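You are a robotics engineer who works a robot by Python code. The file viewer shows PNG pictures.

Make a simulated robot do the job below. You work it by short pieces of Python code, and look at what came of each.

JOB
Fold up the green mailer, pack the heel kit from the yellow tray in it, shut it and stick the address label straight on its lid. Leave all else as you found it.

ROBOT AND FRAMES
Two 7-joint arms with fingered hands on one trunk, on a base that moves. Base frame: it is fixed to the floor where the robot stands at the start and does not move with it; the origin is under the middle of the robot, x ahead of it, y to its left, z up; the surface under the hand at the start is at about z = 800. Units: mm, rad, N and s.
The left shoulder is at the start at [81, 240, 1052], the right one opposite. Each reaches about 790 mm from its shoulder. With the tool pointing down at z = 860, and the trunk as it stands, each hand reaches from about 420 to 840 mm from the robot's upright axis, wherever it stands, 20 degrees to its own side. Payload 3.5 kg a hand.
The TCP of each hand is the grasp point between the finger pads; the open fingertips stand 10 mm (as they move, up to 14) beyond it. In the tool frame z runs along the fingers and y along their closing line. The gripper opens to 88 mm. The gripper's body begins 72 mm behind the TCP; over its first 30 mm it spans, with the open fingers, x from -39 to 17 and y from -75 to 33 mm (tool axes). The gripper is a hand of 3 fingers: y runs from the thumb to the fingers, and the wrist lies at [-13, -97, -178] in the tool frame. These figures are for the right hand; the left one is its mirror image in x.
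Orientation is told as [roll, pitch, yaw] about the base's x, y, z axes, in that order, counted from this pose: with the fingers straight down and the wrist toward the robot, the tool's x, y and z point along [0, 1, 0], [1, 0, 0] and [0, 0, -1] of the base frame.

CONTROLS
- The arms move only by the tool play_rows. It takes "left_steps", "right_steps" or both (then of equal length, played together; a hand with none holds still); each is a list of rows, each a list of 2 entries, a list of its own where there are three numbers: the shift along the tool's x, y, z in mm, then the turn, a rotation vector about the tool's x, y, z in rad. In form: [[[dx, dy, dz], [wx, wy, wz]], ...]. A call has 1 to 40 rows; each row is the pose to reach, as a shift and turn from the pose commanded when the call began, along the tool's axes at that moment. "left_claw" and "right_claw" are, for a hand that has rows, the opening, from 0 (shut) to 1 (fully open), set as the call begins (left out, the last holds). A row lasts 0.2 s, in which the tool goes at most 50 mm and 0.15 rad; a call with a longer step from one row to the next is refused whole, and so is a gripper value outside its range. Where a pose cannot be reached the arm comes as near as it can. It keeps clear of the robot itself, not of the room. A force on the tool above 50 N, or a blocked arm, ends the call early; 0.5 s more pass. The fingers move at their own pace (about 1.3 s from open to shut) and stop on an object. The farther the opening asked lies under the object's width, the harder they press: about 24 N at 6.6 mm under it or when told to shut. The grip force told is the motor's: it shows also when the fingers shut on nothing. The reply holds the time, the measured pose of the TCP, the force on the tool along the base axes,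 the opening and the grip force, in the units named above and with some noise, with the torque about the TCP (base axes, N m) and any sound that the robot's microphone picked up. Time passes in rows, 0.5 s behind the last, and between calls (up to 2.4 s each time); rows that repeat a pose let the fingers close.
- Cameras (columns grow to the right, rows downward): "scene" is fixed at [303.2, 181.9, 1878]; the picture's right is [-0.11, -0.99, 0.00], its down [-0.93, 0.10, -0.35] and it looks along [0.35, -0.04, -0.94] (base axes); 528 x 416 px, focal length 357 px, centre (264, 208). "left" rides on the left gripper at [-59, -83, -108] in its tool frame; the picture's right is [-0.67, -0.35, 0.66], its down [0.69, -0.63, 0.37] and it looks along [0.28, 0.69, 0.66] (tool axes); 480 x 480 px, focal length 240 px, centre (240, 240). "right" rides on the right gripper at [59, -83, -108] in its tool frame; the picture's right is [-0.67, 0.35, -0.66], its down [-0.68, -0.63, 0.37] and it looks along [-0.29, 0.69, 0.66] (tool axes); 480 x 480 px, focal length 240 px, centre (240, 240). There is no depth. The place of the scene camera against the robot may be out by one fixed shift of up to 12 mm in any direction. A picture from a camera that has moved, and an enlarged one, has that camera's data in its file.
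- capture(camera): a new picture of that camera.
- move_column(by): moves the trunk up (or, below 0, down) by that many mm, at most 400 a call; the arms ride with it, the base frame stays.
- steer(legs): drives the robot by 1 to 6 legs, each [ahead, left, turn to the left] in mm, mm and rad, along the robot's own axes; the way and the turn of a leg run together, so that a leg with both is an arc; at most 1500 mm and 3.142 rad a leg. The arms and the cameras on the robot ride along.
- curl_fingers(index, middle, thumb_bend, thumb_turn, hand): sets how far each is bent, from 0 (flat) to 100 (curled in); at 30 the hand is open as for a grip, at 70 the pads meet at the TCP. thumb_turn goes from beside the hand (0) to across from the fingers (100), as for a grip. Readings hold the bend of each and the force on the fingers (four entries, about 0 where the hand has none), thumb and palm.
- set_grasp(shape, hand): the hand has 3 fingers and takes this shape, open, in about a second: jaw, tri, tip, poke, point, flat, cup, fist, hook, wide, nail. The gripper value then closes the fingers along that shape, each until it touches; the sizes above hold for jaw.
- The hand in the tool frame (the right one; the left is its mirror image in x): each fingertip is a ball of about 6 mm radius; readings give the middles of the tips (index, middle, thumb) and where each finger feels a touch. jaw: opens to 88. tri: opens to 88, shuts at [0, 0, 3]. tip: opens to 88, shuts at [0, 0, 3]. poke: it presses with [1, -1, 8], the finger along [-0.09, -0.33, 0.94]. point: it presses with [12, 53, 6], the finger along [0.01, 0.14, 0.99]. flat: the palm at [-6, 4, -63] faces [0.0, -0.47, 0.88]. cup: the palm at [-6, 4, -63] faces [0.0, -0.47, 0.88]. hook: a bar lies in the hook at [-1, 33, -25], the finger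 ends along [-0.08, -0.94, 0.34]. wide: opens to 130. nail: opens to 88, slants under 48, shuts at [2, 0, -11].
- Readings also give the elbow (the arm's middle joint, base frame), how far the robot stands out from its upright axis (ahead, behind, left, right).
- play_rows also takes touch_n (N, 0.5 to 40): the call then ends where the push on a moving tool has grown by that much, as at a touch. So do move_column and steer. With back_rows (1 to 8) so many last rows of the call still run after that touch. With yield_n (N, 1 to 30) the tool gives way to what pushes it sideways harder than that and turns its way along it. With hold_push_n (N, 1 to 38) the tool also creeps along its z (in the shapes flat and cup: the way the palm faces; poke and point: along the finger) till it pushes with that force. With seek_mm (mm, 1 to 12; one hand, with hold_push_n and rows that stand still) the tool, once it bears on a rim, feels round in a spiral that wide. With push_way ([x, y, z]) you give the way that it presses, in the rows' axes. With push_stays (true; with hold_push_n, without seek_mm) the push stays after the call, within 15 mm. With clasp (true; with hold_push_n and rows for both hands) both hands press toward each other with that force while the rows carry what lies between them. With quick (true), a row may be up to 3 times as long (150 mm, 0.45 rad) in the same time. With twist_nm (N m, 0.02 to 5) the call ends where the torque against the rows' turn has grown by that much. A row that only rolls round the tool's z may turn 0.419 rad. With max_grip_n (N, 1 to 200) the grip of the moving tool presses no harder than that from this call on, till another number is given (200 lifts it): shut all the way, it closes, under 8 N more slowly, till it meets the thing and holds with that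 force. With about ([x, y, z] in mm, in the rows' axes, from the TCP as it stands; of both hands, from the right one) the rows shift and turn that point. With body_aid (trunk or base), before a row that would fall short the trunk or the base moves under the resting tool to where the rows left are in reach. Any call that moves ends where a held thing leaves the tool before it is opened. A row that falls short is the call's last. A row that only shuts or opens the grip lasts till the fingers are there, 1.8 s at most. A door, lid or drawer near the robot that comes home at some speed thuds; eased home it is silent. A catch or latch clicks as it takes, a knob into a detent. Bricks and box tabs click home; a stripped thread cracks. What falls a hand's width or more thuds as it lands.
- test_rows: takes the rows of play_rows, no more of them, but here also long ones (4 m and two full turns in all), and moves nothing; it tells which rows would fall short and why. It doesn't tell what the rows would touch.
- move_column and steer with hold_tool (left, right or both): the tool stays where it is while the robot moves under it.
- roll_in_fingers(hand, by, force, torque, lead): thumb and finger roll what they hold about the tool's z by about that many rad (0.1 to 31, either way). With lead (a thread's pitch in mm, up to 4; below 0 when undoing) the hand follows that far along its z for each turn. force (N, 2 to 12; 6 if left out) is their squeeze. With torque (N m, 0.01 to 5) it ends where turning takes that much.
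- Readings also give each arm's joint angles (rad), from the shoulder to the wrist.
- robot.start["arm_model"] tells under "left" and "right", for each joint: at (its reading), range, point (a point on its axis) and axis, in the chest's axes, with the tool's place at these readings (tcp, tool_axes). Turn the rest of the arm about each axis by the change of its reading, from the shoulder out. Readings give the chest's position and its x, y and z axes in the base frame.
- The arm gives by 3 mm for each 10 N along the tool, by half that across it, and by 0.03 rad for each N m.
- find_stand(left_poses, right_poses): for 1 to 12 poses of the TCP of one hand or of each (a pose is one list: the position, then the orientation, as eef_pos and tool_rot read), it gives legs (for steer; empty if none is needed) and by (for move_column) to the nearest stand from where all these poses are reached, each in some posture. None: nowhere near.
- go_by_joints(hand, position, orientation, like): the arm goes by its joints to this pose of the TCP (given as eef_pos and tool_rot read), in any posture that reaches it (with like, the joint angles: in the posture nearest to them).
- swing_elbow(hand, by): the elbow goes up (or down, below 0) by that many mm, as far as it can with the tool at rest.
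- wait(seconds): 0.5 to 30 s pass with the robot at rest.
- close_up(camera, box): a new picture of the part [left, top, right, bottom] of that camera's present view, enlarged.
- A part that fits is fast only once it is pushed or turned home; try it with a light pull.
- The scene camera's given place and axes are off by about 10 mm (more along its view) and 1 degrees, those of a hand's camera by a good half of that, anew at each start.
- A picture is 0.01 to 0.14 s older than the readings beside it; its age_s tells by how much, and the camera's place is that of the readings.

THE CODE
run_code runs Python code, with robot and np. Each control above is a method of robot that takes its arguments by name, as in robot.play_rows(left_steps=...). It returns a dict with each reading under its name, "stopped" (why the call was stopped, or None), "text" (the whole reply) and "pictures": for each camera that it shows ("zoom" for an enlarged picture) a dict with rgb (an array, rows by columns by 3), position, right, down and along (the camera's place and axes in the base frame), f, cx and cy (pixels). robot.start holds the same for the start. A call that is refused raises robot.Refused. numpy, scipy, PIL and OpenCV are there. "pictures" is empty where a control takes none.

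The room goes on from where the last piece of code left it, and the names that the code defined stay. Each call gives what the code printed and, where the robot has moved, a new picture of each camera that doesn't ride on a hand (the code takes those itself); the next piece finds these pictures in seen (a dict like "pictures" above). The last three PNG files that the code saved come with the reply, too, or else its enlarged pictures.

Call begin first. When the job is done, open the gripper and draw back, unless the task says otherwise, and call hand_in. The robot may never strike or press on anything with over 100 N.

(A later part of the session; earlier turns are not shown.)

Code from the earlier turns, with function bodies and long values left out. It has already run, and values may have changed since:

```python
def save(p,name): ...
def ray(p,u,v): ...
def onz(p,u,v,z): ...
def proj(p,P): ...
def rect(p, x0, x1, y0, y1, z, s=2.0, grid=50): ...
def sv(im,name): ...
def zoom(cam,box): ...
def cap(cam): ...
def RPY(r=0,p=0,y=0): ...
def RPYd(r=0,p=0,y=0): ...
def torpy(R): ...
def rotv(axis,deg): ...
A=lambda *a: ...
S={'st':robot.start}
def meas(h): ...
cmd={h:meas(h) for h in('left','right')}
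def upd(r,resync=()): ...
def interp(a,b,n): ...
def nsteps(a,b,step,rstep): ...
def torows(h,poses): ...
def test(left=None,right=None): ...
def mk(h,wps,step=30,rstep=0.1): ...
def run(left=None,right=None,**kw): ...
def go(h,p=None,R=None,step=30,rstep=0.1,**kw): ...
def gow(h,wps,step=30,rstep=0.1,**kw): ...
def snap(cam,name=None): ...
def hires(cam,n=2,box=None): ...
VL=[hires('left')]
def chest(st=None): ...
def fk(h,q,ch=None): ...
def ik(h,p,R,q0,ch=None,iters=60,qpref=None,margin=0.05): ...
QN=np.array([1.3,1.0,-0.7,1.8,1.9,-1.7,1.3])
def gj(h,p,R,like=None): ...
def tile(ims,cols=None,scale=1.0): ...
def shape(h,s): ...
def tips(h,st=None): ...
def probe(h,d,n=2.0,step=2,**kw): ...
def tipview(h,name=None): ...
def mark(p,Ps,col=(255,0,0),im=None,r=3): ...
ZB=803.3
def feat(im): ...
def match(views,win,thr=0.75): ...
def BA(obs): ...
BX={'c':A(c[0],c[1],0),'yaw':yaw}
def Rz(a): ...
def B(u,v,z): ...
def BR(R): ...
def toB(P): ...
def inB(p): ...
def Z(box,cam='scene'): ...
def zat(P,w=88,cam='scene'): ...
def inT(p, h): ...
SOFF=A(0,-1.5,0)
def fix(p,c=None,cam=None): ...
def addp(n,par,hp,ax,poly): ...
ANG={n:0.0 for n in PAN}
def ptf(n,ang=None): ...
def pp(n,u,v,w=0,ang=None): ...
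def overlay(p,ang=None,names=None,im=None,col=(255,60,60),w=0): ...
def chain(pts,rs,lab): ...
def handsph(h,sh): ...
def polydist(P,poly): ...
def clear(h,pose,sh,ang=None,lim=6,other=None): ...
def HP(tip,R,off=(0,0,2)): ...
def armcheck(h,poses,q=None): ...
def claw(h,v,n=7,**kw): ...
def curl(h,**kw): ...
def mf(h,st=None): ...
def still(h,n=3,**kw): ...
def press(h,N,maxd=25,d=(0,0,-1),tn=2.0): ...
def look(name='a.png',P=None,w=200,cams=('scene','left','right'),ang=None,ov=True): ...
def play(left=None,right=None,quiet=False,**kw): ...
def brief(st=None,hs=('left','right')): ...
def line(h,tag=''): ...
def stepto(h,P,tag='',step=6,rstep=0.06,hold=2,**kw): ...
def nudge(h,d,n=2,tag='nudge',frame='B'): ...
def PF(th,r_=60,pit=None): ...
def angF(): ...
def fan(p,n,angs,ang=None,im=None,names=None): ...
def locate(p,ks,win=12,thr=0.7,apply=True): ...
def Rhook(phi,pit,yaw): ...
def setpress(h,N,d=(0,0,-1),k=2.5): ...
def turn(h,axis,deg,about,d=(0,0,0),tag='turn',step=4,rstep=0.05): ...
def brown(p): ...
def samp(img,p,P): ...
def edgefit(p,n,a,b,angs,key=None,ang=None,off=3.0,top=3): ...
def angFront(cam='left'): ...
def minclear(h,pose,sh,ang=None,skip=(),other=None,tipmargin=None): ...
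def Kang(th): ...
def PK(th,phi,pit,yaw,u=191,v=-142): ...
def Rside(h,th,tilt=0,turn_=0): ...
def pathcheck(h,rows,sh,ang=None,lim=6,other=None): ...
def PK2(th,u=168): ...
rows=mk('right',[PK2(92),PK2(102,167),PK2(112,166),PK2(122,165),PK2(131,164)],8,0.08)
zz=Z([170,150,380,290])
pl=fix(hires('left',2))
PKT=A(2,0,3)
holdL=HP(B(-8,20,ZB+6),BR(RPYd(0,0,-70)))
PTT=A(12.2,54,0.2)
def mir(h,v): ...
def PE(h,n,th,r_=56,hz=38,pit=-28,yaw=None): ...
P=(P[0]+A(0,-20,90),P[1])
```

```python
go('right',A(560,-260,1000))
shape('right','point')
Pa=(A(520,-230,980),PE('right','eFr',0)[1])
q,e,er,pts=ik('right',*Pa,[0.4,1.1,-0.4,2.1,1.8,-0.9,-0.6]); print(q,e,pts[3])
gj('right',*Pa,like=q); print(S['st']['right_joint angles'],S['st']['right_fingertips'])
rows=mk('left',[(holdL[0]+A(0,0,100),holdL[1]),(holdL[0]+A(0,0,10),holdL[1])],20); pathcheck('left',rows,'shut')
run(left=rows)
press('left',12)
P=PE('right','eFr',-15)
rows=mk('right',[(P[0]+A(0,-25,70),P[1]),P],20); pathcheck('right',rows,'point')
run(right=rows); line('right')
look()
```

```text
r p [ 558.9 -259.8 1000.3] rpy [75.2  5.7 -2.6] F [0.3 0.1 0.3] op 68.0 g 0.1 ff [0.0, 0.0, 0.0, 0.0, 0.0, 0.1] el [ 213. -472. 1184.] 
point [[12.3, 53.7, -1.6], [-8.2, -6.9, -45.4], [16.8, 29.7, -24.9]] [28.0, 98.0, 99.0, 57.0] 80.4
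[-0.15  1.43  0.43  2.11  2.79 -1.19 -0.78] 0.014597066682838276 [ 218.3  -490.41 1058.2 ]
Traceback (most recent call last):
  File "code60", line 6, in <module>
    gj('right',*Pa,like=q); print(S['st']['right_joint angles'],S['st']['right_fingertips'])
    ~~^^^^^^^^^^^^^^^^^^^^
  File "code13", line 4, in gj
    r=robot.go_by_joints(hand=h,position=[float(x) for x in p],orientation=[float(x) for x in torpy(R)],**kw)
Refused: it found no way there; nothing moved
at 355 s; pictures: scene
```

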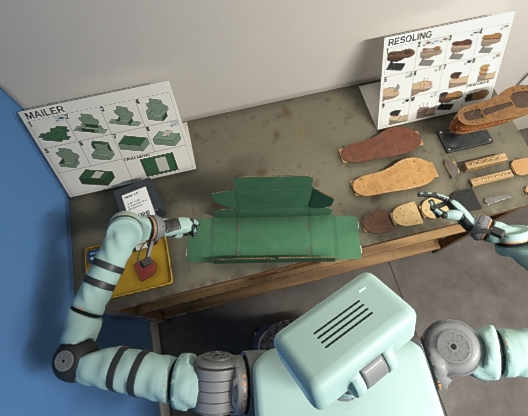

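```python
print(S['st']['right_joint angles'],S['st']['right_elbow'])
P=PE('right','eFr',-15)
Pa=(A(560,-150,950),RPYd(0,-10,65))
print(test(right=[Pa,(P[0]+A(0,-25,70),P[1]),P]+[PE('right','eFr',th) for th in(0,60,128)])['text'])
armcheck('right',mk('right',[Pa,(P[0]+A(0,-25,70),P[1]),P],40,0.25))
```

```text
[1.695, 2.129, -1.991, 2.147, 0.166, 0.702, 2.342] [212.9, -472.3, 1184.3]
every row is in reach
right fingertips at the last pose, as now bent (base frame): [[562.0, 43.0, 842.0], [566.0, -33.0, 856.0], [552.0, 11.0, 849.0]]
  q [ 1.72  2.06 -1.98  2.12  0.06  0.71  2.23] e 0.0 0.00 el [ 230. -475. 1186.] wr [ 507. -377. 1033.]
  q [ 1.73  2.02 -1.94  2.12 -0.06  0.69  2.17] e 0.0 0.00 el [ 244. -475. 1186.] wr [ 518. -361. 1039.]
  q [ 1.74  1.97 -1.89  2.14 -0.21  0.66  2.14] e 0.0 0.00 el [ 258. -475. 1187.] wr [ 528. -341. 1047.]
  q [ 1.76  1.93 -1.85  2.17 -0.39  0.63  2.15] e 0.0 0.00 el [ 272. -473. 1188.] wr [ 534. -318. 1055.]
  q [ 1.79  1.88 -1.81  2.21 -0.61  0.59  2.21] e 0.0 0.00 el [ 287. -471. 1190.] wr [ 538. -292. 1062.]
  q [ 1.83  1.83 -1.8   2.26 -0.88  0.56  2.32] e 0.1 0.00 el [ 303. -467. 1192.] wr [ 538. -263. 1067.]
  q [ 1.89  1.76 -1.81  2.32 -1.18  0.55  2.46] e 0.1 0.00 el [ 323. -461. 1196.] wr [ 535. -233. 1071.]
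  q [ 1.76  1.78 -1.82  2.4  -0.98  0.37  2.23] e 0.0 0.00 el [ 316. -466. 1186.] wr [ 510. -231. 1039.]
  q [ 1.51  1.77 -1.7   2.45 -0.57  0.25  1.75] e 0.0 0.00 el [ 315. -470. 1171.] wr [ 486. -227. 1006.]
  q [ 1.06  1.73 -1.38  2.46 -0.11  0.23  1.14] e 4.6 0.01 el [ 313. -477. 1141.] wr [ 465. -224.  971.]
  q [ 0.96  1.61 -1.37  2.42 -0.08  0.15  1.06] e 0.0 0.00 el [ 332. -475. 1107.] wr [ 463. -209.  937.]
  q [ 0.88  1.49 -1.36  2.36 -0.08  0.09  1.01] e 0.0 0.00 el [ 344. -469. 1070.] wr [ 463. -197.  902.]
at 358 s; pictures: scene
```

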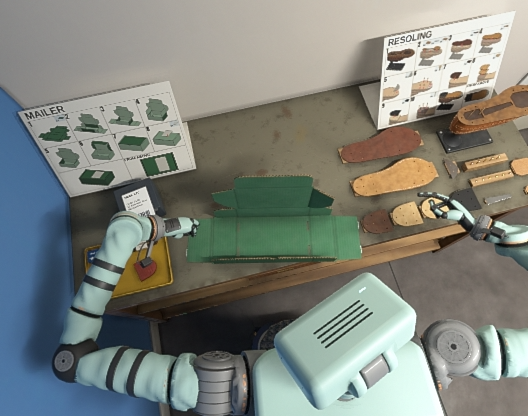

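```python
done=False
for Pa in[(A(600,-240,1000),RPYd(0,0,30)),(A(600,-240,1000),RPYd(30,0,30)),(A(620,-200,1000),RPYd(60,0,10)),(A(620,-230,980),RPYd(0,-10,60))]:
    q,e,er,pts=ik('right',*Pa,QN,qpref=QN); print(q,e,pts[3])
    try:
        gj('right',*Pa,like=q); done=True; break
    except robot.Refused as ex: print('refused',ex)
print(S['st']['right_joint angles'])
```

```text
[ 0.62  1.25  0.1   2.18  2.01 -1.85  0.86] 0.07415003993723618 [ 343.56 -461.37 1022.07]
  r p [ 599.8 -239.1 1000.5] rpy [-0.1  0.1 30.1] F [ 0.2 -0.4  0.3] op 80.4 g 0.1 ff [0.1, 0.1, 0.0, 0.0, 0.0, 0.0] el [ 334. -472. 1041.] 
[0.602, 1.34, 0.086, 2.194, 2.009, -1.737, 0.827]
at 363 s; pictures: scene
```

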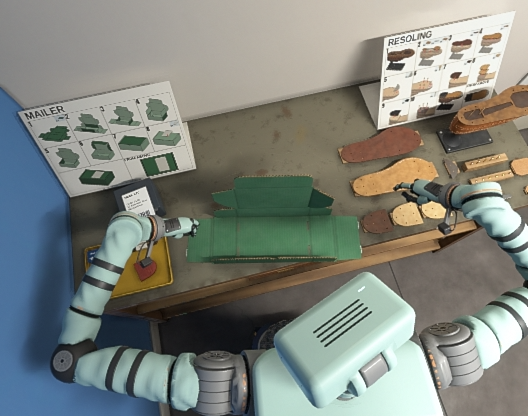

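```python
rows=mk('left',[(holdL[0]+A(0,0,100),holdL[1]),(holdL[0]+A(0,0,10),holdL[1])],20); pathcheck('left',rows,'shut')
run(left=rows)
press('left',12)
P=PE('right','eFr',-15)
rows=mk('right',[(A(540,-130,930),RPYd(0,-15,65)),(P[0]+A(0,-25,60),P[1]),P],20); pathcheck('right',rows,'point'); print(test(right=rows)['text'])
run(right=rows); line('right')
look()
```

```text
path left 16 rows; close: [] ... 
  l p [587.1 146.7 821. ] rpy [  0.    0.2 -75.2] F [ 0.7 -0.1  0.2] op 0.0 g 9.8 ff [0.1, 0.0, 0.0, 0.0, 0.0, 0.0] el [432. 494. 984.] 
 touch tips [[-12.6, 20.0, 809.8], [1.2, 21.0, 808.3], [-6.3, 19.9, 811.2]]
 pressed left [ 1.2 -1.4 13.8] [0.0, 22.0, 0.0, 0.1, 0.0, 0.0] [[-13.2, 17.6, 808.8], [1.4, 20.5, 808.5], [-5.8, 18.5, 809.4]]
 path right 17 rows; close: [] ... 
every row is in reach
right fingertips at the last pose, as now bent (base frame): [[483.0, -31.0, 839.0], [482.0, -108.0, 853.0], [471.0, -63.0, 846.0]]
  r p [481.3 -80.  812.4] rpy [  0.  -28.   74.9] F [ 0.5 -0.2 -0.3] op 80.4 g 0.1 ff [0.0, 0.1, 0.0, 0.0, 0.1, 0.0] el [ 194. -318.  814.] 
 F [ 0.5 -0.2 -0.3] ff [0.0, 0.1, 0.0, 0.0, 0.1, 0.0] tips [[-97.3, -168.5, 837.8], [-90.4, -244.7, 851.5], [-107.0, -201.0, 844.6]] | other F [ 0.1 -2.1 12.9]
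at 381 s; pictures: scene, a.png
```

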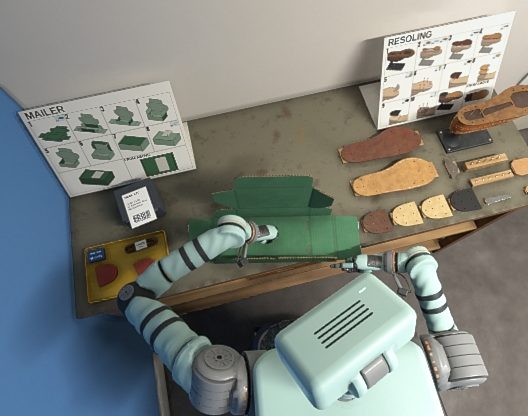

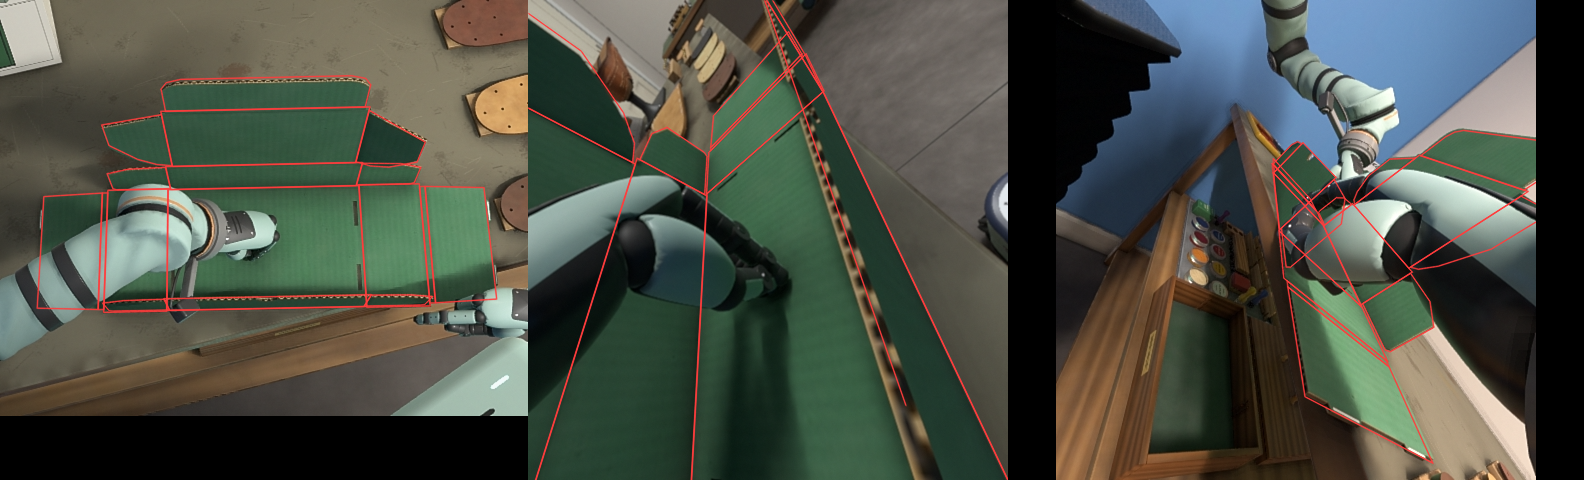

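```python
def sweep(h,n,ths,**kw):
    rows=mk(h,[PE(h,n,th,**kw) for th in ths],6,0.08); r=run(**{h:rows+[rows[-1]]},quiet=True); line(h,f'{n} {ths[-1]}'); return r
upd(robot.swing_elbow(hand='right',by=100)); brief(hs=['right']); cmd['right']=meas('right')
sweep('right','eFr',[0,15,30,45])
sweep('right','eFr',[60,75,90])
look('b.png',ang={'eFr':88})
sweep('right','eFr',[105,118,128])
look('c.png',ang={'eFr':125})
sweep('right','eFr',[110,90,70])
look(ang={'eFr':90})
```

```text
r p [482.2 -79.2 813.3] rpy [  0.  -28.   74.8] F [ 0.2 -0.2  0.3] op 80.4 g 0.1 ff [0.1, 0.1, 0.1, 0.0, 0.0, 0.0] el [ 234. -433.  908.] 
eFr 45 F [-1.2 -0.1 -0.3] ff [0.9, 0.1, 0.1, 0.0, 0.0, 0.0] tips [[-42.1, -158.7, 841.7], [-35.0, -234.9, 855.2], [-51.7, -191.3, 848.4]] | other F [ 0.6 -1.1 11.7] 
eFr 90 F [-0.3 -0.6 -0.2] ff [0.8, 0.1, 0.1, 0.0, 0.0, 0.1] tips [[-18.6, -122.1, 840.9], [-10.4, -198.7, 854.8], [-28.5, -155.6, 848.1]] | other F [ 1.  -1.4 12.7] 
eFr 128 F [ 0.3 -0.9 -0.3] ff [0.8, 0.0, 0.1, 0.0, 0.1, 0.0] tips [[-26.4, -85.6, 841.2], [-14.9, -161.2, 856.2], [-34.3, -118.8, 849.0]] | other F [ 1.3 -1.5 12.3] 
eFr 70 F [-0.2 -0.2 -0.2] ff [0.0, 0.0, 0.0, 0.1, 0.1, 0.1] tips [[-25.1, -142.4, 840.6], [-17.7, -218.5, 855.6], [-34.8, -175.1, 848.5]] | other F [-0.4 -1.6 13.1]
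at 393 s; pictures: scene, b.png, c.png, a.png
```

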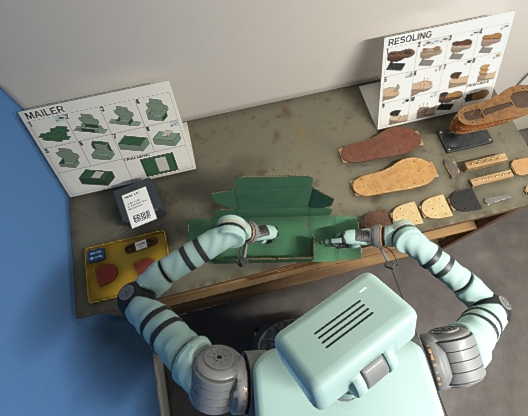

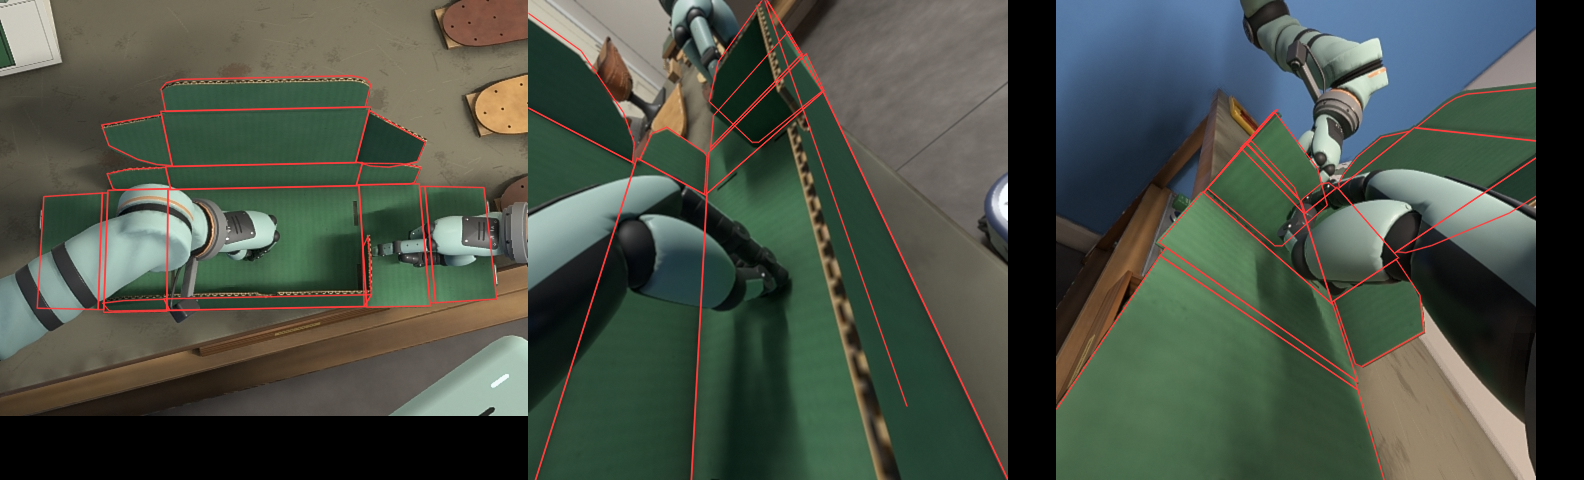

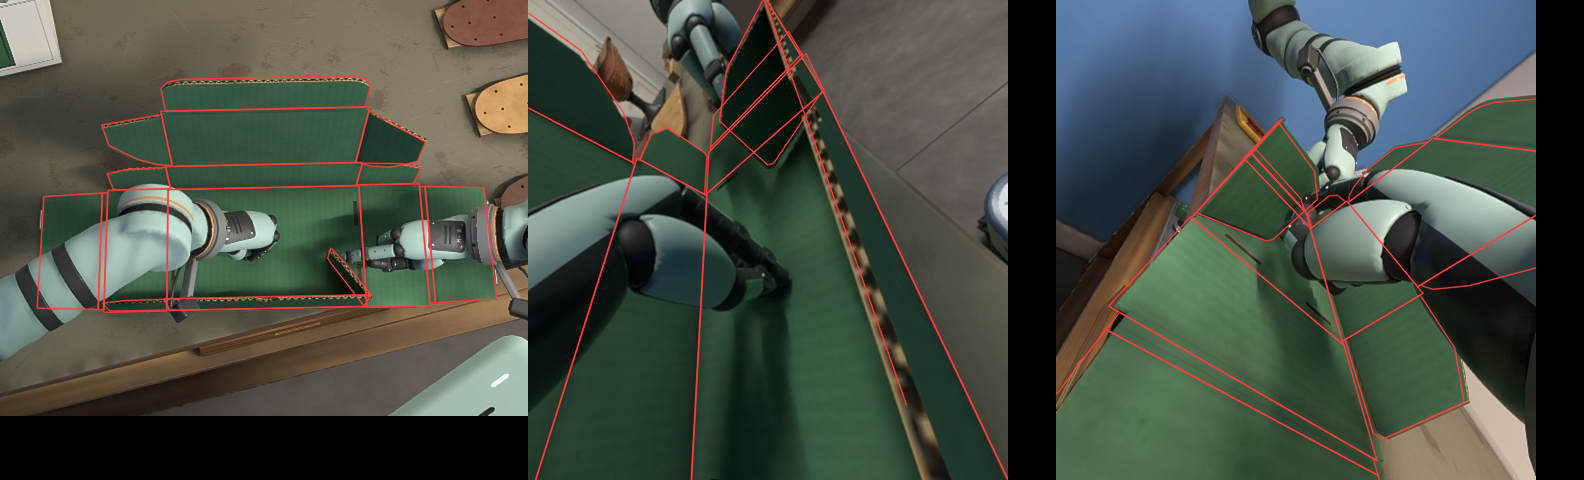

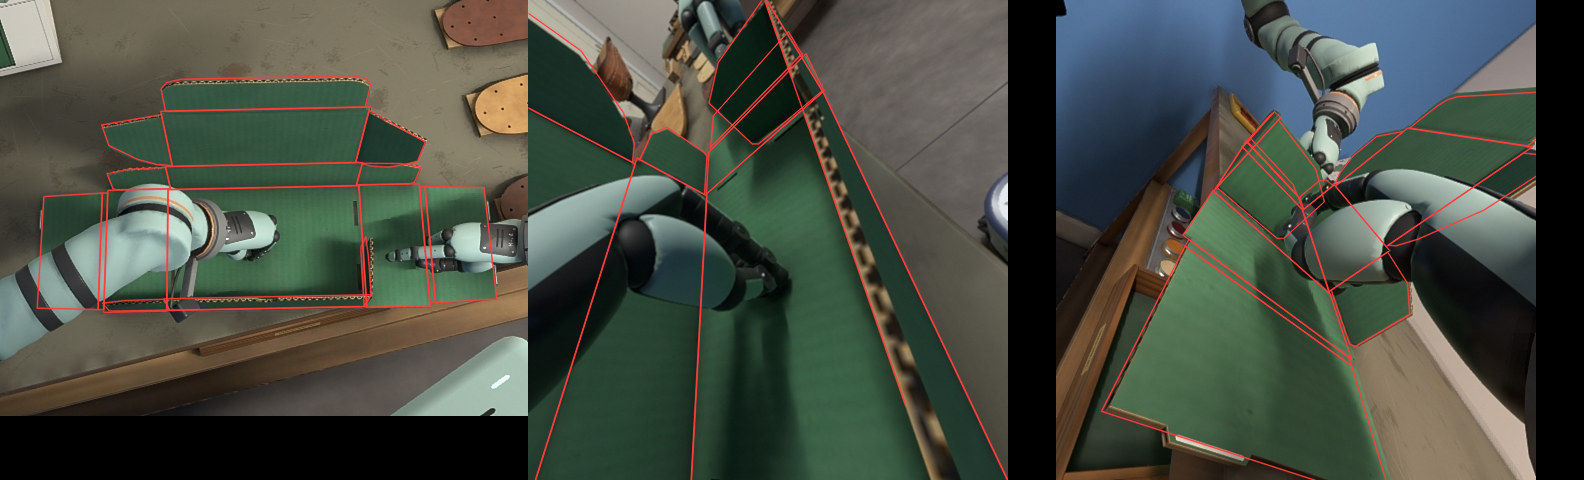

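```python
sweep('right','eFr',[90,110,125,135])
sweep('right','eFr',[110,90,70])
ANG['eFr']=94
P=PE('right','eKr',-15)
c0=cmd['right']
rows=mk('right',[(c0[0]+Rz(BX['yaw'])@A(0,-60,15),c0[1]),(P[0]+Rz(BX['yaw'])@A(0,-32,15),P[1]),P],15); pathcheck('right',rows,'point'); print(test(right=rows)['text'])
run(right=rows[:len(rows)//2]); 
if S['st']['right_elbow'][2]<900: upd(robot.swing_elbow(hand='right',by=70)); brief(hs=['right']); cmd['right']=meas('right')
run(right=rows[len(rows)//2:]); line('right')
look()
```

```text
eFr 135 F [ 0.4 -0.5 -0.1] ff [0.9, 0.0, 0.0, 0.0, 0.0, 0.0] tips [[-30.0, -79.3, 841.7], [-18.0, -154.5, 856.4], [-37.1, -111.9, 849.5]] | other F [ 0.6 -2.4 12.9] 
eFr 70 F [-0.3  0.6 -0.9] ff [0.1, 0.0, 0.0, 0.0, 0.1, 0.1] tips [[-22.9, -137.7, 841.4], [-16.6, -214.8, 855.0], [-33.4, -171.1, 848.4]] | other F [ 0.3 -1.2 12.6] 
 path right 17 rows; close: [] ... 
every row is in reach
right fingertips at the last pose, as now bent (base frame): [[676.0, -48.0, 839.0], [695.0, -122.0, 855.0], [672.0, -82.0, 847.0]]
  r p [ 595.9 -118.8  831.7] rpy [  0.2 -28.4  79.9] F [ 0.2 -0.7  0.1] op 0.3 g 0.0 ff [0.0, 0.1, 0.1, 0.0, 0.1, 0.0] el [ 323. -421.  920.] 
  r p [687.8 -95.2 813.7] rpy [ -0.1 -27.7  89.6] F [-0.7  1.4 -0.5] op 0.3 g 0.1 ff [0.1, 0.1, 0.1, 0.0, 0.0, 0.0] el [ 426. -356.  921.] 
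 F [-0.8  1.3 -0.5] ff [0.1, 0.1, 0.1, 0.0, 0.0, 0.0] tips [[98.6, -166.1, 838.4], [123.7, -238.9, 853.0], [96.7, -200.9, 845.8]] | other F [ 0.5 -1.9 12.3]
at 403 s; pictures: scene, a.png
```

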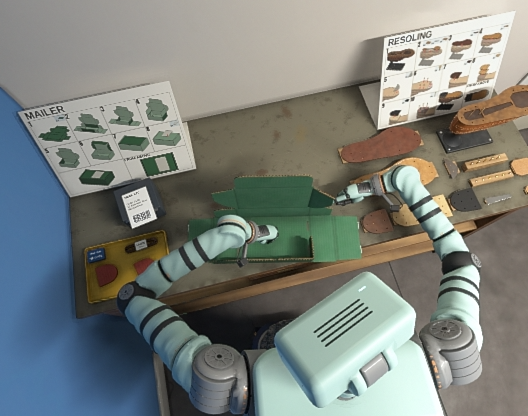

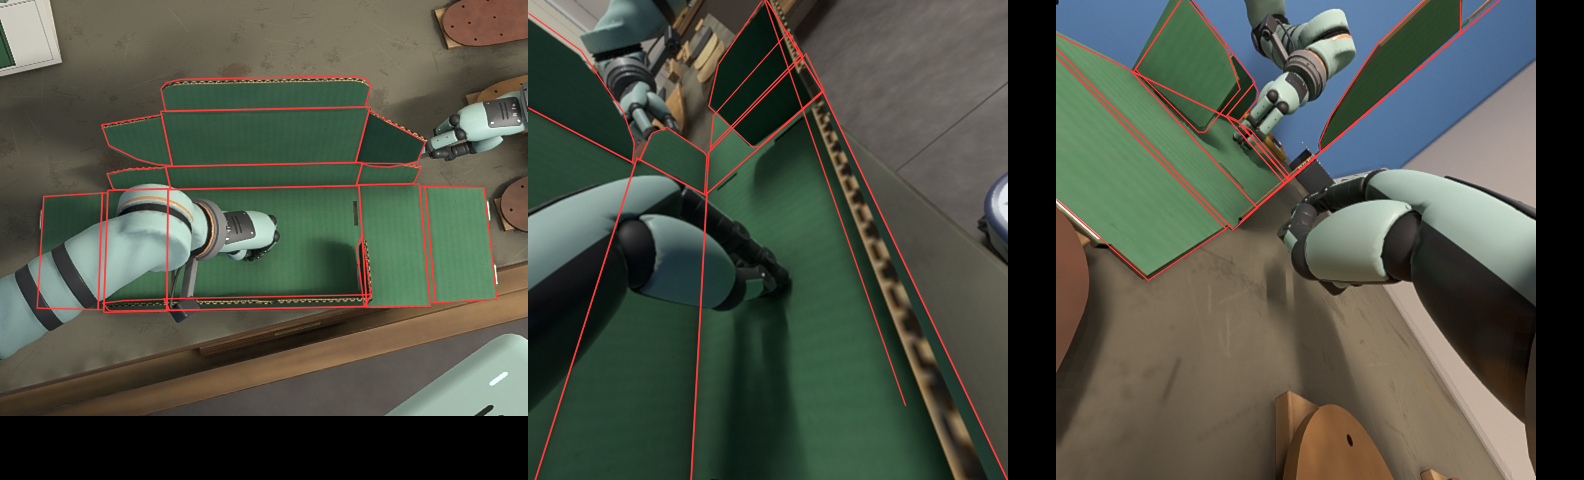

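```python
ANG['F']=85
for th in(30,60,90,135): print(th,clear('right',PE('right','eKr',th,pit=-24),'point',{'eKr':th},lim=10))
sweep('right','eKr',[0,15,30,45],pit=-24); print(S['st']['right_elbow'])
sweep('right','eKr',[60,75,90],pit=-24)
sweep('right','eKr',[105,120,135],pit=-24)
look('c.png',ang={'eKr':130})
sweep('right','eKr',[110,90,70],pit=-24)
nudge('right',[-10,-50,20])
ANG['eKr']=93
look()
```

```text
30 ['eKr:ix_tip 0.2']
60 ['eKr:ix_tip 0.2']
90 ['eKr:ix_tip 0.1']
135 ['eKr:ix_tip -0.0', 'dr:palm 8.0']
eKr 45 F [ 1.8 -0.7 -0.2] ff [1.1, 0.1, 0.0, 0.1, 0.0, 0.0] tips [[40.2, -158.8, 839.0], [57.4, -232.0, 859.5], [35.3, -191.6, 849.3]] | other F [ 0.8 -1.9 12.8] 
[371.4, -392.3, 917.4]
eKr 90 F [ 0.1 -1.3  0.5] ff [0.6, 0.0, 0.0, 0.0, 0.0, 0.0] tips [[18.8, -123.3, 843.1], [28.9, -197.5, 862.3], [11.0, -155.0, 852.4]] | other F [ 0.7 -1.6 12.4] 
eKr 135 F [-0.6  0.1  0.7] ff [1.1, 0.0, 0.0, 0.0, 0.1, 0.0] tips [[31.3, -80.5, 842.0], [36.0, -155.9, 860.7], [20.9, -112.3, 850.7]] | other F [ 1.6 -1.5 13.5] 
eKr 70 F [ 0.5 -0.1  0.5] ff [0.1, 0.0, 0.0, 0.1, 0.1, 0.0] tips [[23.6, -140.9, 840.6], [36.4, -216.1, 860.0], [16.9, -174.2, 850.1]] | other F [ 1.2 -0.3 12.6] 
nudge F [-0.  -0.2 -0.3] ff [0.0, 0.0, 0.0, 0.0, 0.0, 0.0] tips [[15.3, -190.8, 861.6], [28.1, -266.0, 881.0], [8.6, -224.1, 871.1]] | other F [ 0.8 -1.4 12.8]
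at 416 s; pictures: scene, c.png, a.png
```

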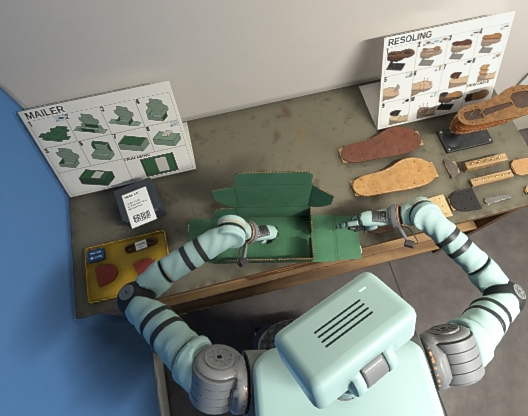

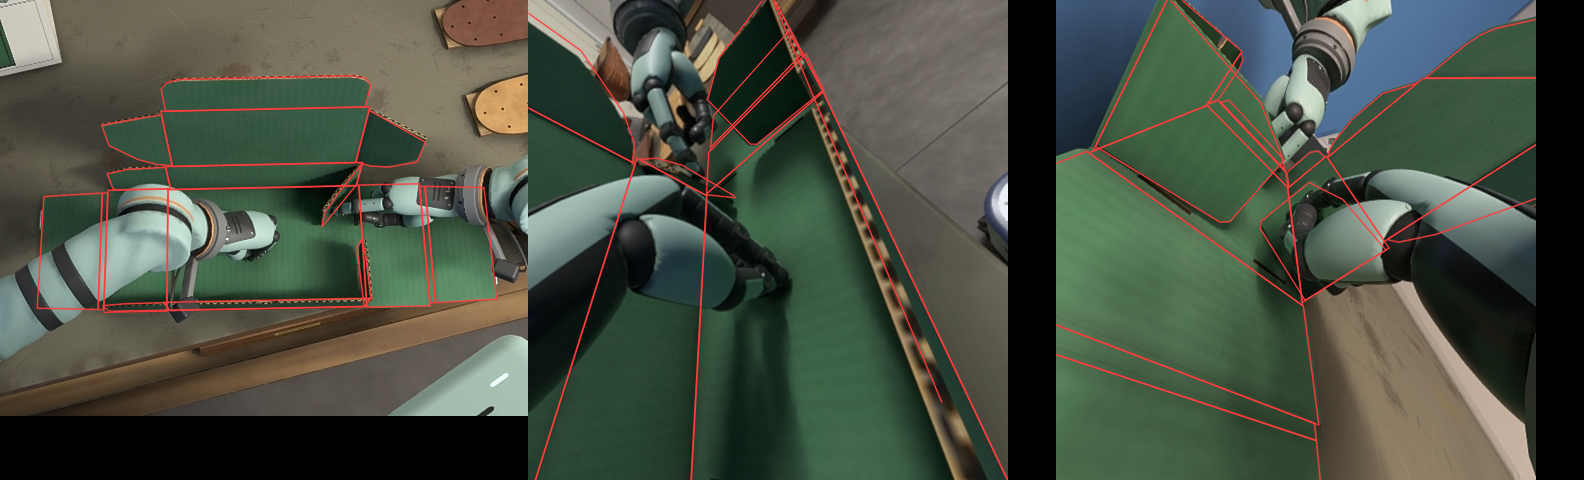

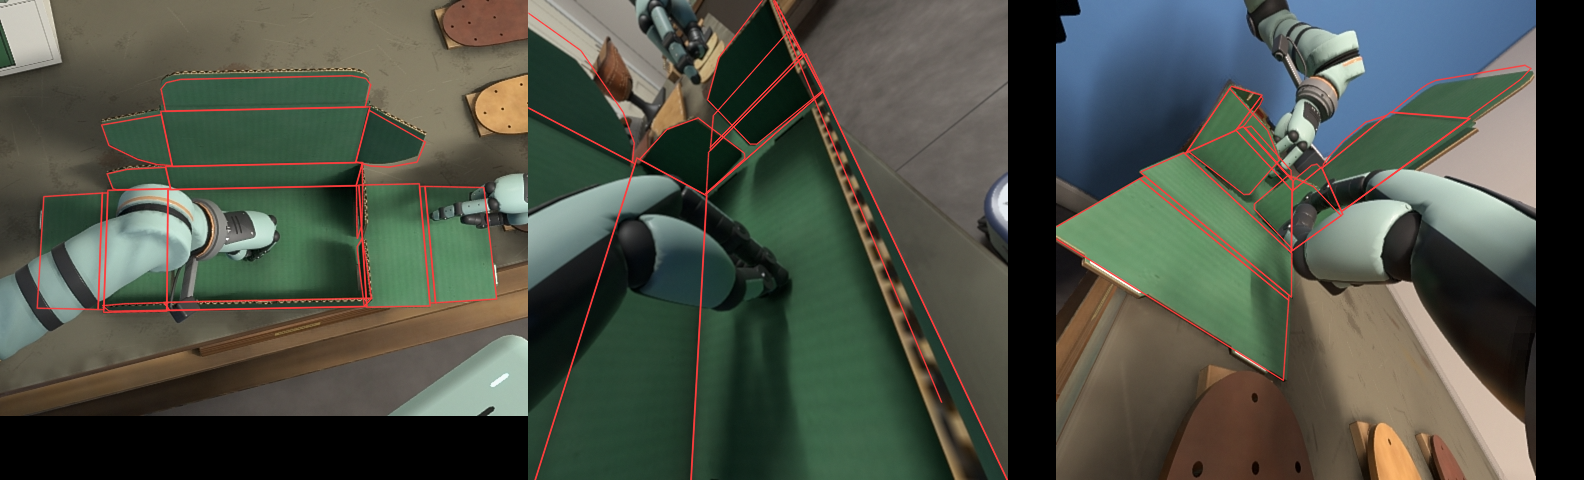

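```python
sweep('right','eKr',[70,90,110,128,141],pit=-24)
sweep('right','eKr',[115,90,70],pit=-24)
nudge('right',[-10,-50,40])
def tri(*obs):
    M=np.zeros((3,3));b=np.zeros(3);rs=[]
    for p,uv in obs:
        o,d=ray(p,*uv); Q=np.eye(3)-np.outer(d,d); M+=Q;b+=Q@o; rs.append((o,Q))
    X=np.linalg.solve(M,b); return X,[round(float(np.linalg.norm(Q@(X-o))),1) for o,Q in rs]
zd=Z([100,170,188,240]); v5=fix(VL[5]); v5['position']=v5['position']+SOFF
print(tri((zd,(273,99)),(v5,(168,815))),tri((zd,(339,289)),(v5,(254,833))))
print(tri((zd,(397,264)),(v5,(345,772))))
sv(zd['rgb'],'b.png')
look()
```

```text
eKr 141 F [-0.8 -0.7  0.3] ff [0.9, 0.0, 0.1, 0.1, 0.0, 0.0] tips [[33.0, -75.5, 839.5], [37.8, -151.0, 859.2], [22.4, -107.4, 849.4]] | other F [ 0.8 -1.6 12.3] 
eKr 70 F [ 0.5 -0.1  0.1] ff [0.0, 0.0, 0.0, 0.1, 0.0, 0.0] tips [[23.0, -139.8, 840.9], [35.7, -215.7, 860.8], [16.2, -173.9, 850.7]] | other F [ 0.  -1.1 13. ] 
nudge F [-0.3 -0.3  0.4] ff [0.0, 0.0, 0.0, 0.0, 0.0, 0.0] tips [[14.3, -189.8, 880.0], [27.0, -265.7, 899.9], [7.6, -223.9, 889.8]] | other F [ 0.7 -0.7 13.3] 
(array([783.24, 503.05, 876.09]), [0.4, 0.4]) (array([674.22, 468.36, 876.88]), [0.2, 0.2])
(array([712.46, 457.89, 804.11]), [0.7, 0.7])
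at 427 s; pictures: scene, b.png, a.png
```

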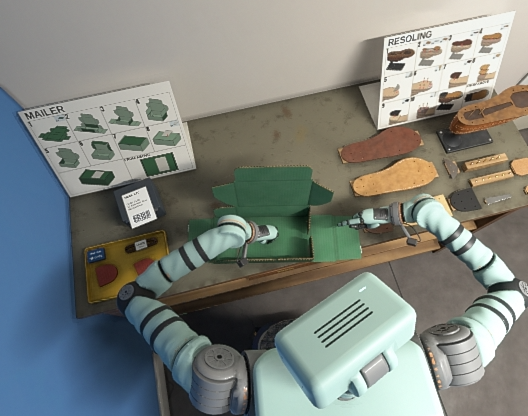

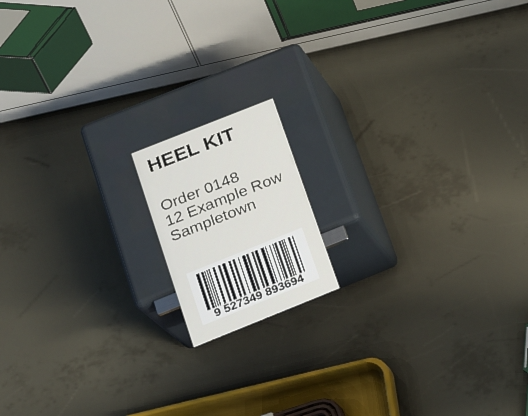

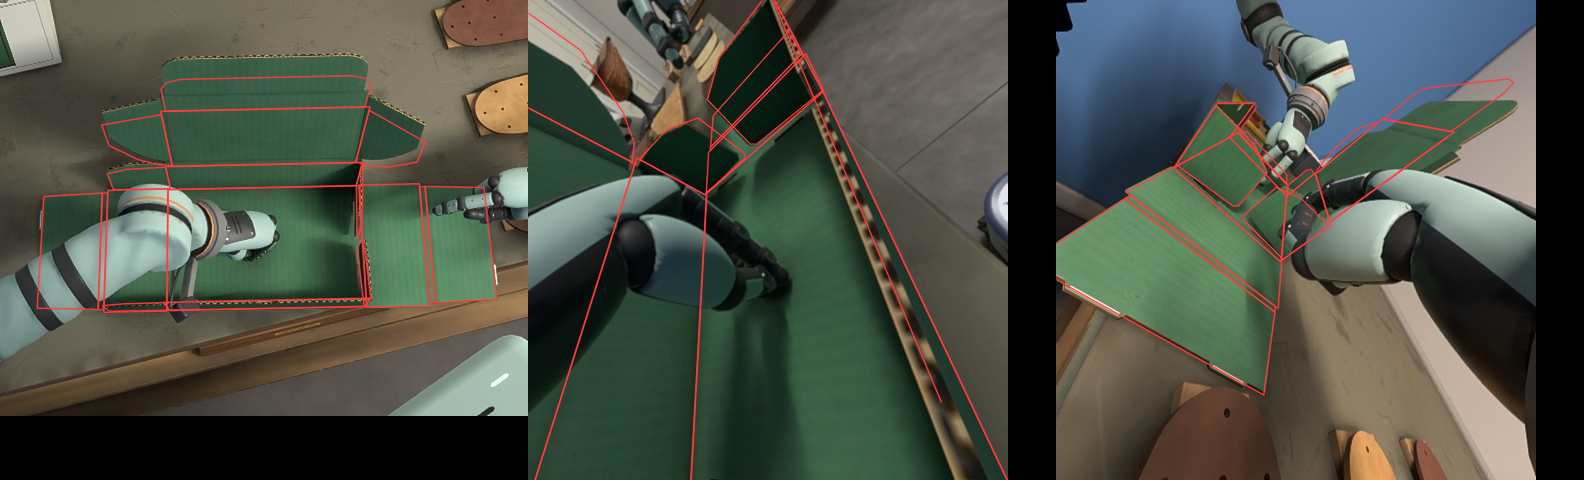

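```python
zz=Z([170,150,380,290]); ANG['K']=edgefit(zz,'T',(359,-80),(359,80),np.arange(70,110,0.25),key='K')[0]; print(ANG)
nudge('left',[0,0,15]); go('left',cmd['left'][0]+A(0,0,95))
go('left',B(-40,230,930),BR(RPYd(0,-10,-70)))
shape('left','point')
go('right',B(-8,-170,930),BR(RPYd(0,0,70)))
shape('right','jaw'); claw('right',0.0,max_grip_n=10)
holdR=HP(B(-5,-15,ZB+6),BR(RPYd(0,0,70)))
rows=mk('right',[(holdR[0]+A(0,0,110),holdR[1]),(holdR[0]+A(0,0,10),holdR[1])],20); pathcheck('right',rows,'shut')
run(right=rows)
press('right',12)
zz=Z([170,150,380,290]); locate(zz,[0,1,4,5,6,7,17,18,19,20],5,0.6)
for n,pit in(('eFl',-18),('eKl',-10)):
    for th in(-15,0,30,60,90,110,140):
        P=PE('left',n,th,pit=pit); print(n,th,np.round(P[0]),clear('left',P,'point',{n:max(th,0),**({'eFl':92} if n=='eKl' else {})},lim=10,other=(holdR,'shut')))
    armcheck('left',[PE('left',n,th,pit=pit) for th in(-15,60,128)])
```

```text
{'base': 0.0, 'F': 85, 'K': 83.2, 'lid': 0, 'T': 0.0, 'eFl': 0.0, 'eKl': 0.0, 'dl': 0.0, 'Sl': 0.0, 'Rl': 0.0, 'Il': 0.0, 'eFr': 94, 'eKr': 93, 'dr': 25, 'Sr': 0.0, 'Rr': 0.0, 'Ir': 0.0}
nudge F [ 0.2 -0.3 -0.1] ff [0.1, 0.0, 0.0, 0.1, 0.0, 0.1] tips [[-12.0, 18.2, 820.4], [2.3, 20.1, 820.1], [-6.4, 18.8, 821.7]] | other F [ 0.2  0.1 -0.3] 
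  l p [589.2 147.  916.3] rpy [  0.1   0.1 -75.2] F [ 0.2 -0.2 -0.5] op 0.0 g 10.2 ff [0.0, 0.0, 0.0, 0.0, 0.0, 0.0] el [ 451.  500. 1047.] 
  l p [575.9 359.7 930.2] rpy [ -0.1 -10.  -75.2] F [-0.2  0.5 -0.2] op 0.0 g 9.9 ff [0.0, 0.0, 0.0, 0.0, 0.0, 0.0] el [ 286.  588. 1103.] 
point [[-11.9, 57.2, -2.4], [7.8, -6.2, -45.5], [-15.9, 29.4, -23.1]] [25.0, 98.0, 97.0, 56.0] 0.0
  r p [572.9 -42.3 930.1] rpy [ 0.2 -0.2 64.7] F [ 1.  -0.5 -0.2] op 80.7 g 0.0 ff [0.0, 0.0, 0.0, 0.1, 0.1, 0.1] el [ 443. -404. 1049.] 
jaw [[5.1, 50.0, 1.3], [-8.8, 45.8, 3.0], [1.0, -46.4, 3.3]] [30.0, 33.0, 34.0, 97.0] 82.2
right claw 0.0 [[4.8, 2.1, 2.1], [-8.8, 0.2, 2.2], [-1.0, -4.5, 1.1]] [71.0, 72.0, 70.0, 100.0] 0.0 10.1
 path right 13 rows; close: [] ... 
  r p [587.4 110.9 821.2] rpy [-0.1  0.  64.9] F [ 0.   0.5 -0.8] op 0.0 g 10.2 ff [0.0, 0.1, 0.1, 0.0, 0.0, 0.0] el [ 503. -263.  966.] 
 touch tips [[-9.3, -10.8, 812.0], [3.1, -16.7, 811.4], [-6.1, -19.0, 813.0]]
 pressed right [ 0.84 -1.64 11.11] [0.0, 0.1, 0.0, 0.0, 18.0, 0.0] [[-9.7, -10.8, 811.5], [2.7, -16.7, 810.9], [-6.5, -19.0, 812.5]]
locate n 8 d [-0.04  0.58] deg 0.11 res [0.7 0.9 0.2 0.1 1.2 3.3 0.6 0.9]
eFl -15 [518. 352. 821.] []
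eFl 0 [533. 355. 823.] ['eFl:ix -1.3']
eFl 30 [561. 348. 825.] ['eFl:ix_tip -0.1']
eFl 60 [583. 329. 827.] ['eFl:ix_tip -0.0']
eFl 90 [593. 301. 828.] ['eFl:ix_tip 0.1']
eFl 110 [592. 281. 828.] ['eFl:ix_tip 0.2']
eFl 140 [577. 256. 827.] ['eFl:ix_tip 0.2']
  q [ 0.08  1.4  -0.16  1.93  2.61 -1.23 -1.11] e 0.1 0.00 el [ 253.  587. 1026.] wr [522. 455. 929.]
  q [ 0.44  1.29 -0.38  1.77  2.56 -1.29 -0.98] e 0.0 0.00 el [ 314.  570. 1002.] wr [587. 431. 935.]
  q [ 0.58  1.2  -0.5   1.85  2.42 -1.24 -0.86] e 0.1 0.00 el [345. 553. 985.] wr [596. 367. 935.]
eKl -15 [730. 332. 828.] []
eKl 0 [717. 337. 829.] ['eKl:ix -2.6']
eKl 30 [683. 338. 833.] ['eKl:ix -0.6']
eKl 60 [654. 324. 836.] ['eKl:ix_tip 0.1']
eKl 90 [638. 298. 837.] ['eKl:ix_tip 0.1']
eKl 110 [635. 279. 837.] ['eKl:ix_tip 0.0']
eKl 140 [644. 252. 835.] ['eKl:ix_tip -0.1']
  q [ 1.15  0.87 -0.69  0.84  2.62 -1.97 -1.  ] e 0.0 0.00 el [ 478.  455. 1006.] wr [758. 415. 949.]
  q [ 0.81  1.15 -0.57  1.5   2.49 -1.54 -0.84] e 0.0 0.00 el [ 392.  534. 1000.] wr [667. 410. 956.]
  q [ 0.78  1.14 -0.6   1.75  2.25 -1.27 -0.63] e 0.0 0.00 el [388. 535. 994.] wr [640. 349. 957.]
at 450 s; pictures: scene, 555_zoom.png, 570_zoom.png
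```

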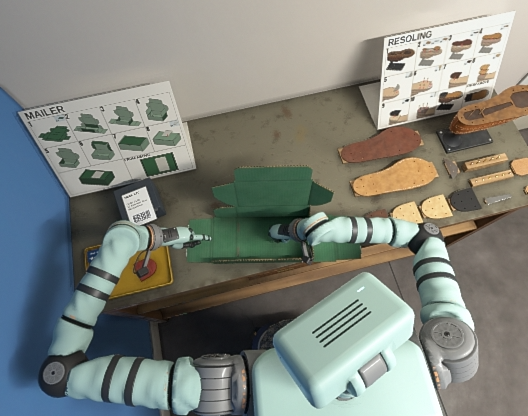

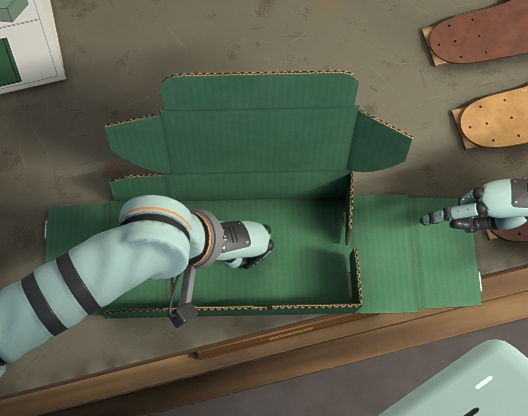

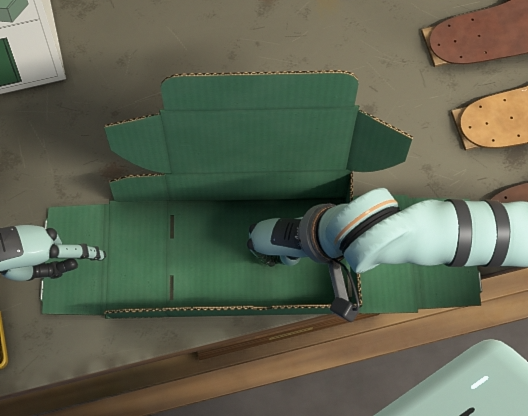

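```python
print(S['st']['left_fingertips'])
P=PE('left','eFl',-15,pit=-18)
rows=mk('left',[(P[0]+A(0,25,75),P[1]),P],15); pathcheck('left',rows,'point'); print(test(left=rows)['text'])
run(left=rows); line('left')
sweep('left','eFl',[0,15,30,45],pit=-18); print(S['st']['left_elbow'])
sweep('left','eFl',[60,75,90],pit=-18)
sweep('left','eFl',[105,120,137],pit=-18)
look('c.png',ang={'eFl':133})
sweep('left','eFl',[110,90,70],pit=-18)
nudge('left',[0,45,20])
ANG['eFl']=93
look()
```

```text
[[-10.7, 52.7, -0.4], [8.4, -5.9, -48.1], [-15.1, 25.7, -21.7]]
 path left 11 rows; close: [] ... 
every row is in reach
left fingertips at the last pose, as now bent (base frame): [[511.0, 301.0, 838.0], [524.0, 373.0, 865.0], [504.0, 332.0, 850.0]]
  l p [516.4 351.1 821.3] rpy [ -0.1 -18.  -85.1] F [-0.5 -0.2  0.7] op 80.6 g 0.0 ff [0.0, 0.0, 0.0, 0.1, 0.1, 0.0] el [241. 577. 991.] 
 F [-0.5 -0.2  0.7] ff [0.0, 0.0, 0.0, 0.1, 0.1, 0.0] tips [[-99.7, 165.2, 838.0], [-93.0, 238.0, 865.2], [-109.6, 196.3, 849.9]] | other F [ 0.7 -1.2 11.5] 
eFl 45 F [-0.9 -0.3 -1. ] ff [1.1, 0.1, 0.0, 0.1, 0.1, 0.0] tips [[-42.6, 160.6, 841.9], [-35.6, 233.3, 869.8], [-52.2, 191.7, 854.5]] | other F [-0.3 -2.  11. ] 
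[292.3, 563.5, 976.6]
eFl 90 F [-1.6  0.4 -0.8] ff [1.0, 0.0, 0.0, 0.1, 0.1, 0.0] tips [[-21.7, 122.3, 844.4], [-11.4, 195.0, 871.7], [-29.2, 153.8, 856.5]] | other F [-1.2 -1.6 10.9] 
eFl 137 F [ 1.1 -0.5  0.2] ff [0.9, 0.1, 0.0, 0.1, 0.0, 0.0] tips [[-31.3, 79.9, 845.6], [-19.8, 153.0, 872.1], [-39.1, 112.4, 857.0]] | other F [-0.3 -1.2 11.2] 
eFl 70 F [-0.1  0.3  0.2] ff [0.0, 0.0, 0.1, 0.1, 0.0, 0.0] tips [[-26.7, 141.5, 845.3], [-18.0, 215.3, 872.7], [-34.8, 173.7, 857.4]] | other F [-0.5 -1.  11.1] 
nudge F [-0.3  0.1 -0.3] ff [0.1, 0.0, 0.0, 0.0, 0.0, 0.1] tips [[-26.1, 185.4, 864.4], [-17.5, 259.1, 892.0], [-34.3, 217.5, 876.5]] | other F [-0.7 -0.9 11.6]
at 465 s; pictures: scene, c.png, a.png
```

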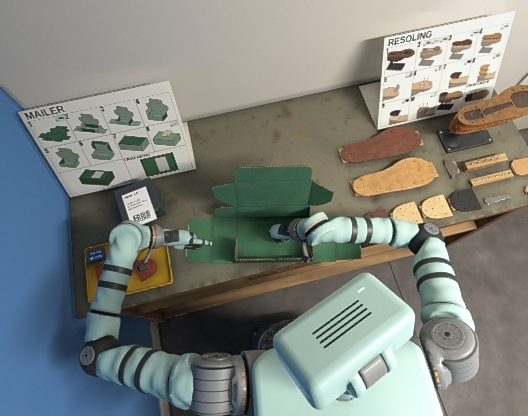

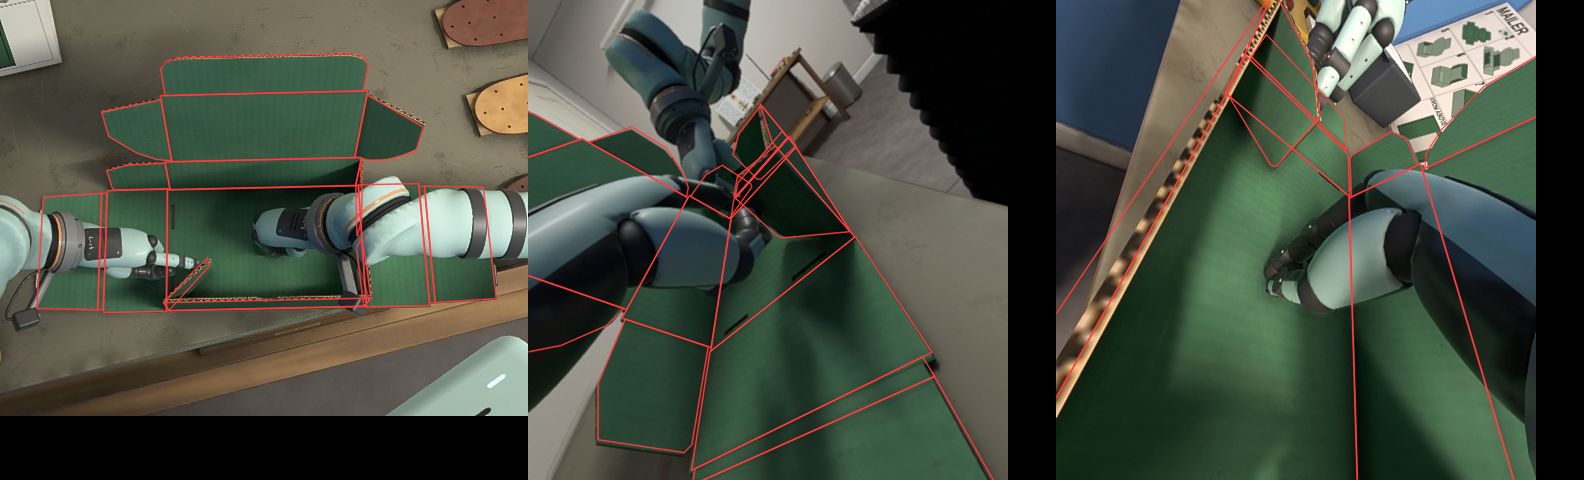

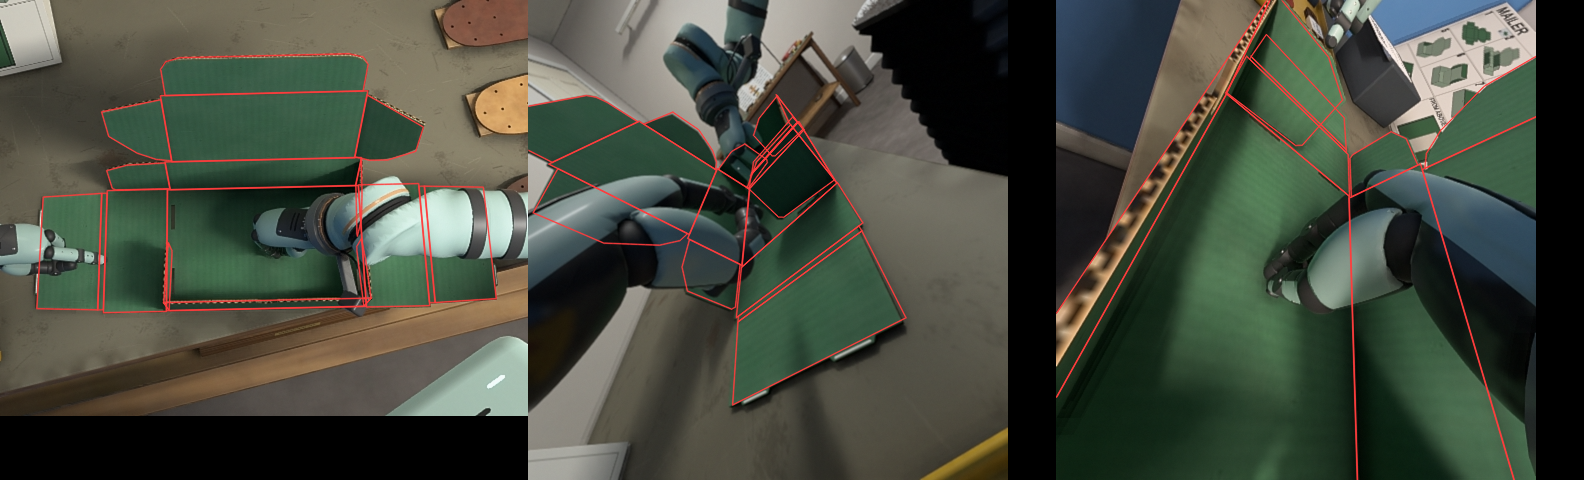

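```python
ANG['F']=83
P=PE('left','eKl',-15,pit=-12,yaw=88)
c0=cmd['left']
rows=mk('left',[(c0[0]+Rz(BX['yaw'])@A(0,20,0),c0[1]),(P[0]+Rz(BX['yaw'])@A(0,36,15),P[1]),P],15); pathcheck('left',rows,'point'); print(test(left=rows)['text'])
def lowest(h,rows,sh,cond):
    Ps,r,lab=handsph(h,sh); m=1e9
    for p,R in rows:
        W=Ps@R.T+p; k=cond(W,r)
        if k.any(): m=min(m,(W[k,2]-r[k]).min())
    return m
overdisp=lambda W,r:(W[:,0]+r>665)&(W[:,1]+r>450)
print('lowest over dispenser',lowest('left',rows,'point',overdisp))
run(left=rows); line('left')
look()
```

```text
path left 14 rows; close: [] ... 
every row is in reach
left fingertips at the last pose, as now bent (base frame): [[708.0, 283.0, 836.0], [732.0, 349.0, 871.0], [707.0, 314.0, 852.0]]
lowest over dispenser 897.5513255901079
  l p [723.3 333.3 824.6] rpy [ -0.4 -12.1 -93.2] F [ 0.4 -0.3  0.4] op 0.0 g 0.1 ff [0.1, 0.1, 0.0, 0.1, 0.0, 0.0] el [454. 472. 984.] 
 F [ 0.4 -0.3  0.4] ff [0.1, 0.1, 0.0, 0.1, 0.0, 0.0] tips [[99.3, 164.5, 835.8], [118.1, 233.2, 870.3], [95.6, 196.0, 851.3]] | other F [-0.3 -0.4 10.7]
at 469 s; pictures: scene, a.png
```

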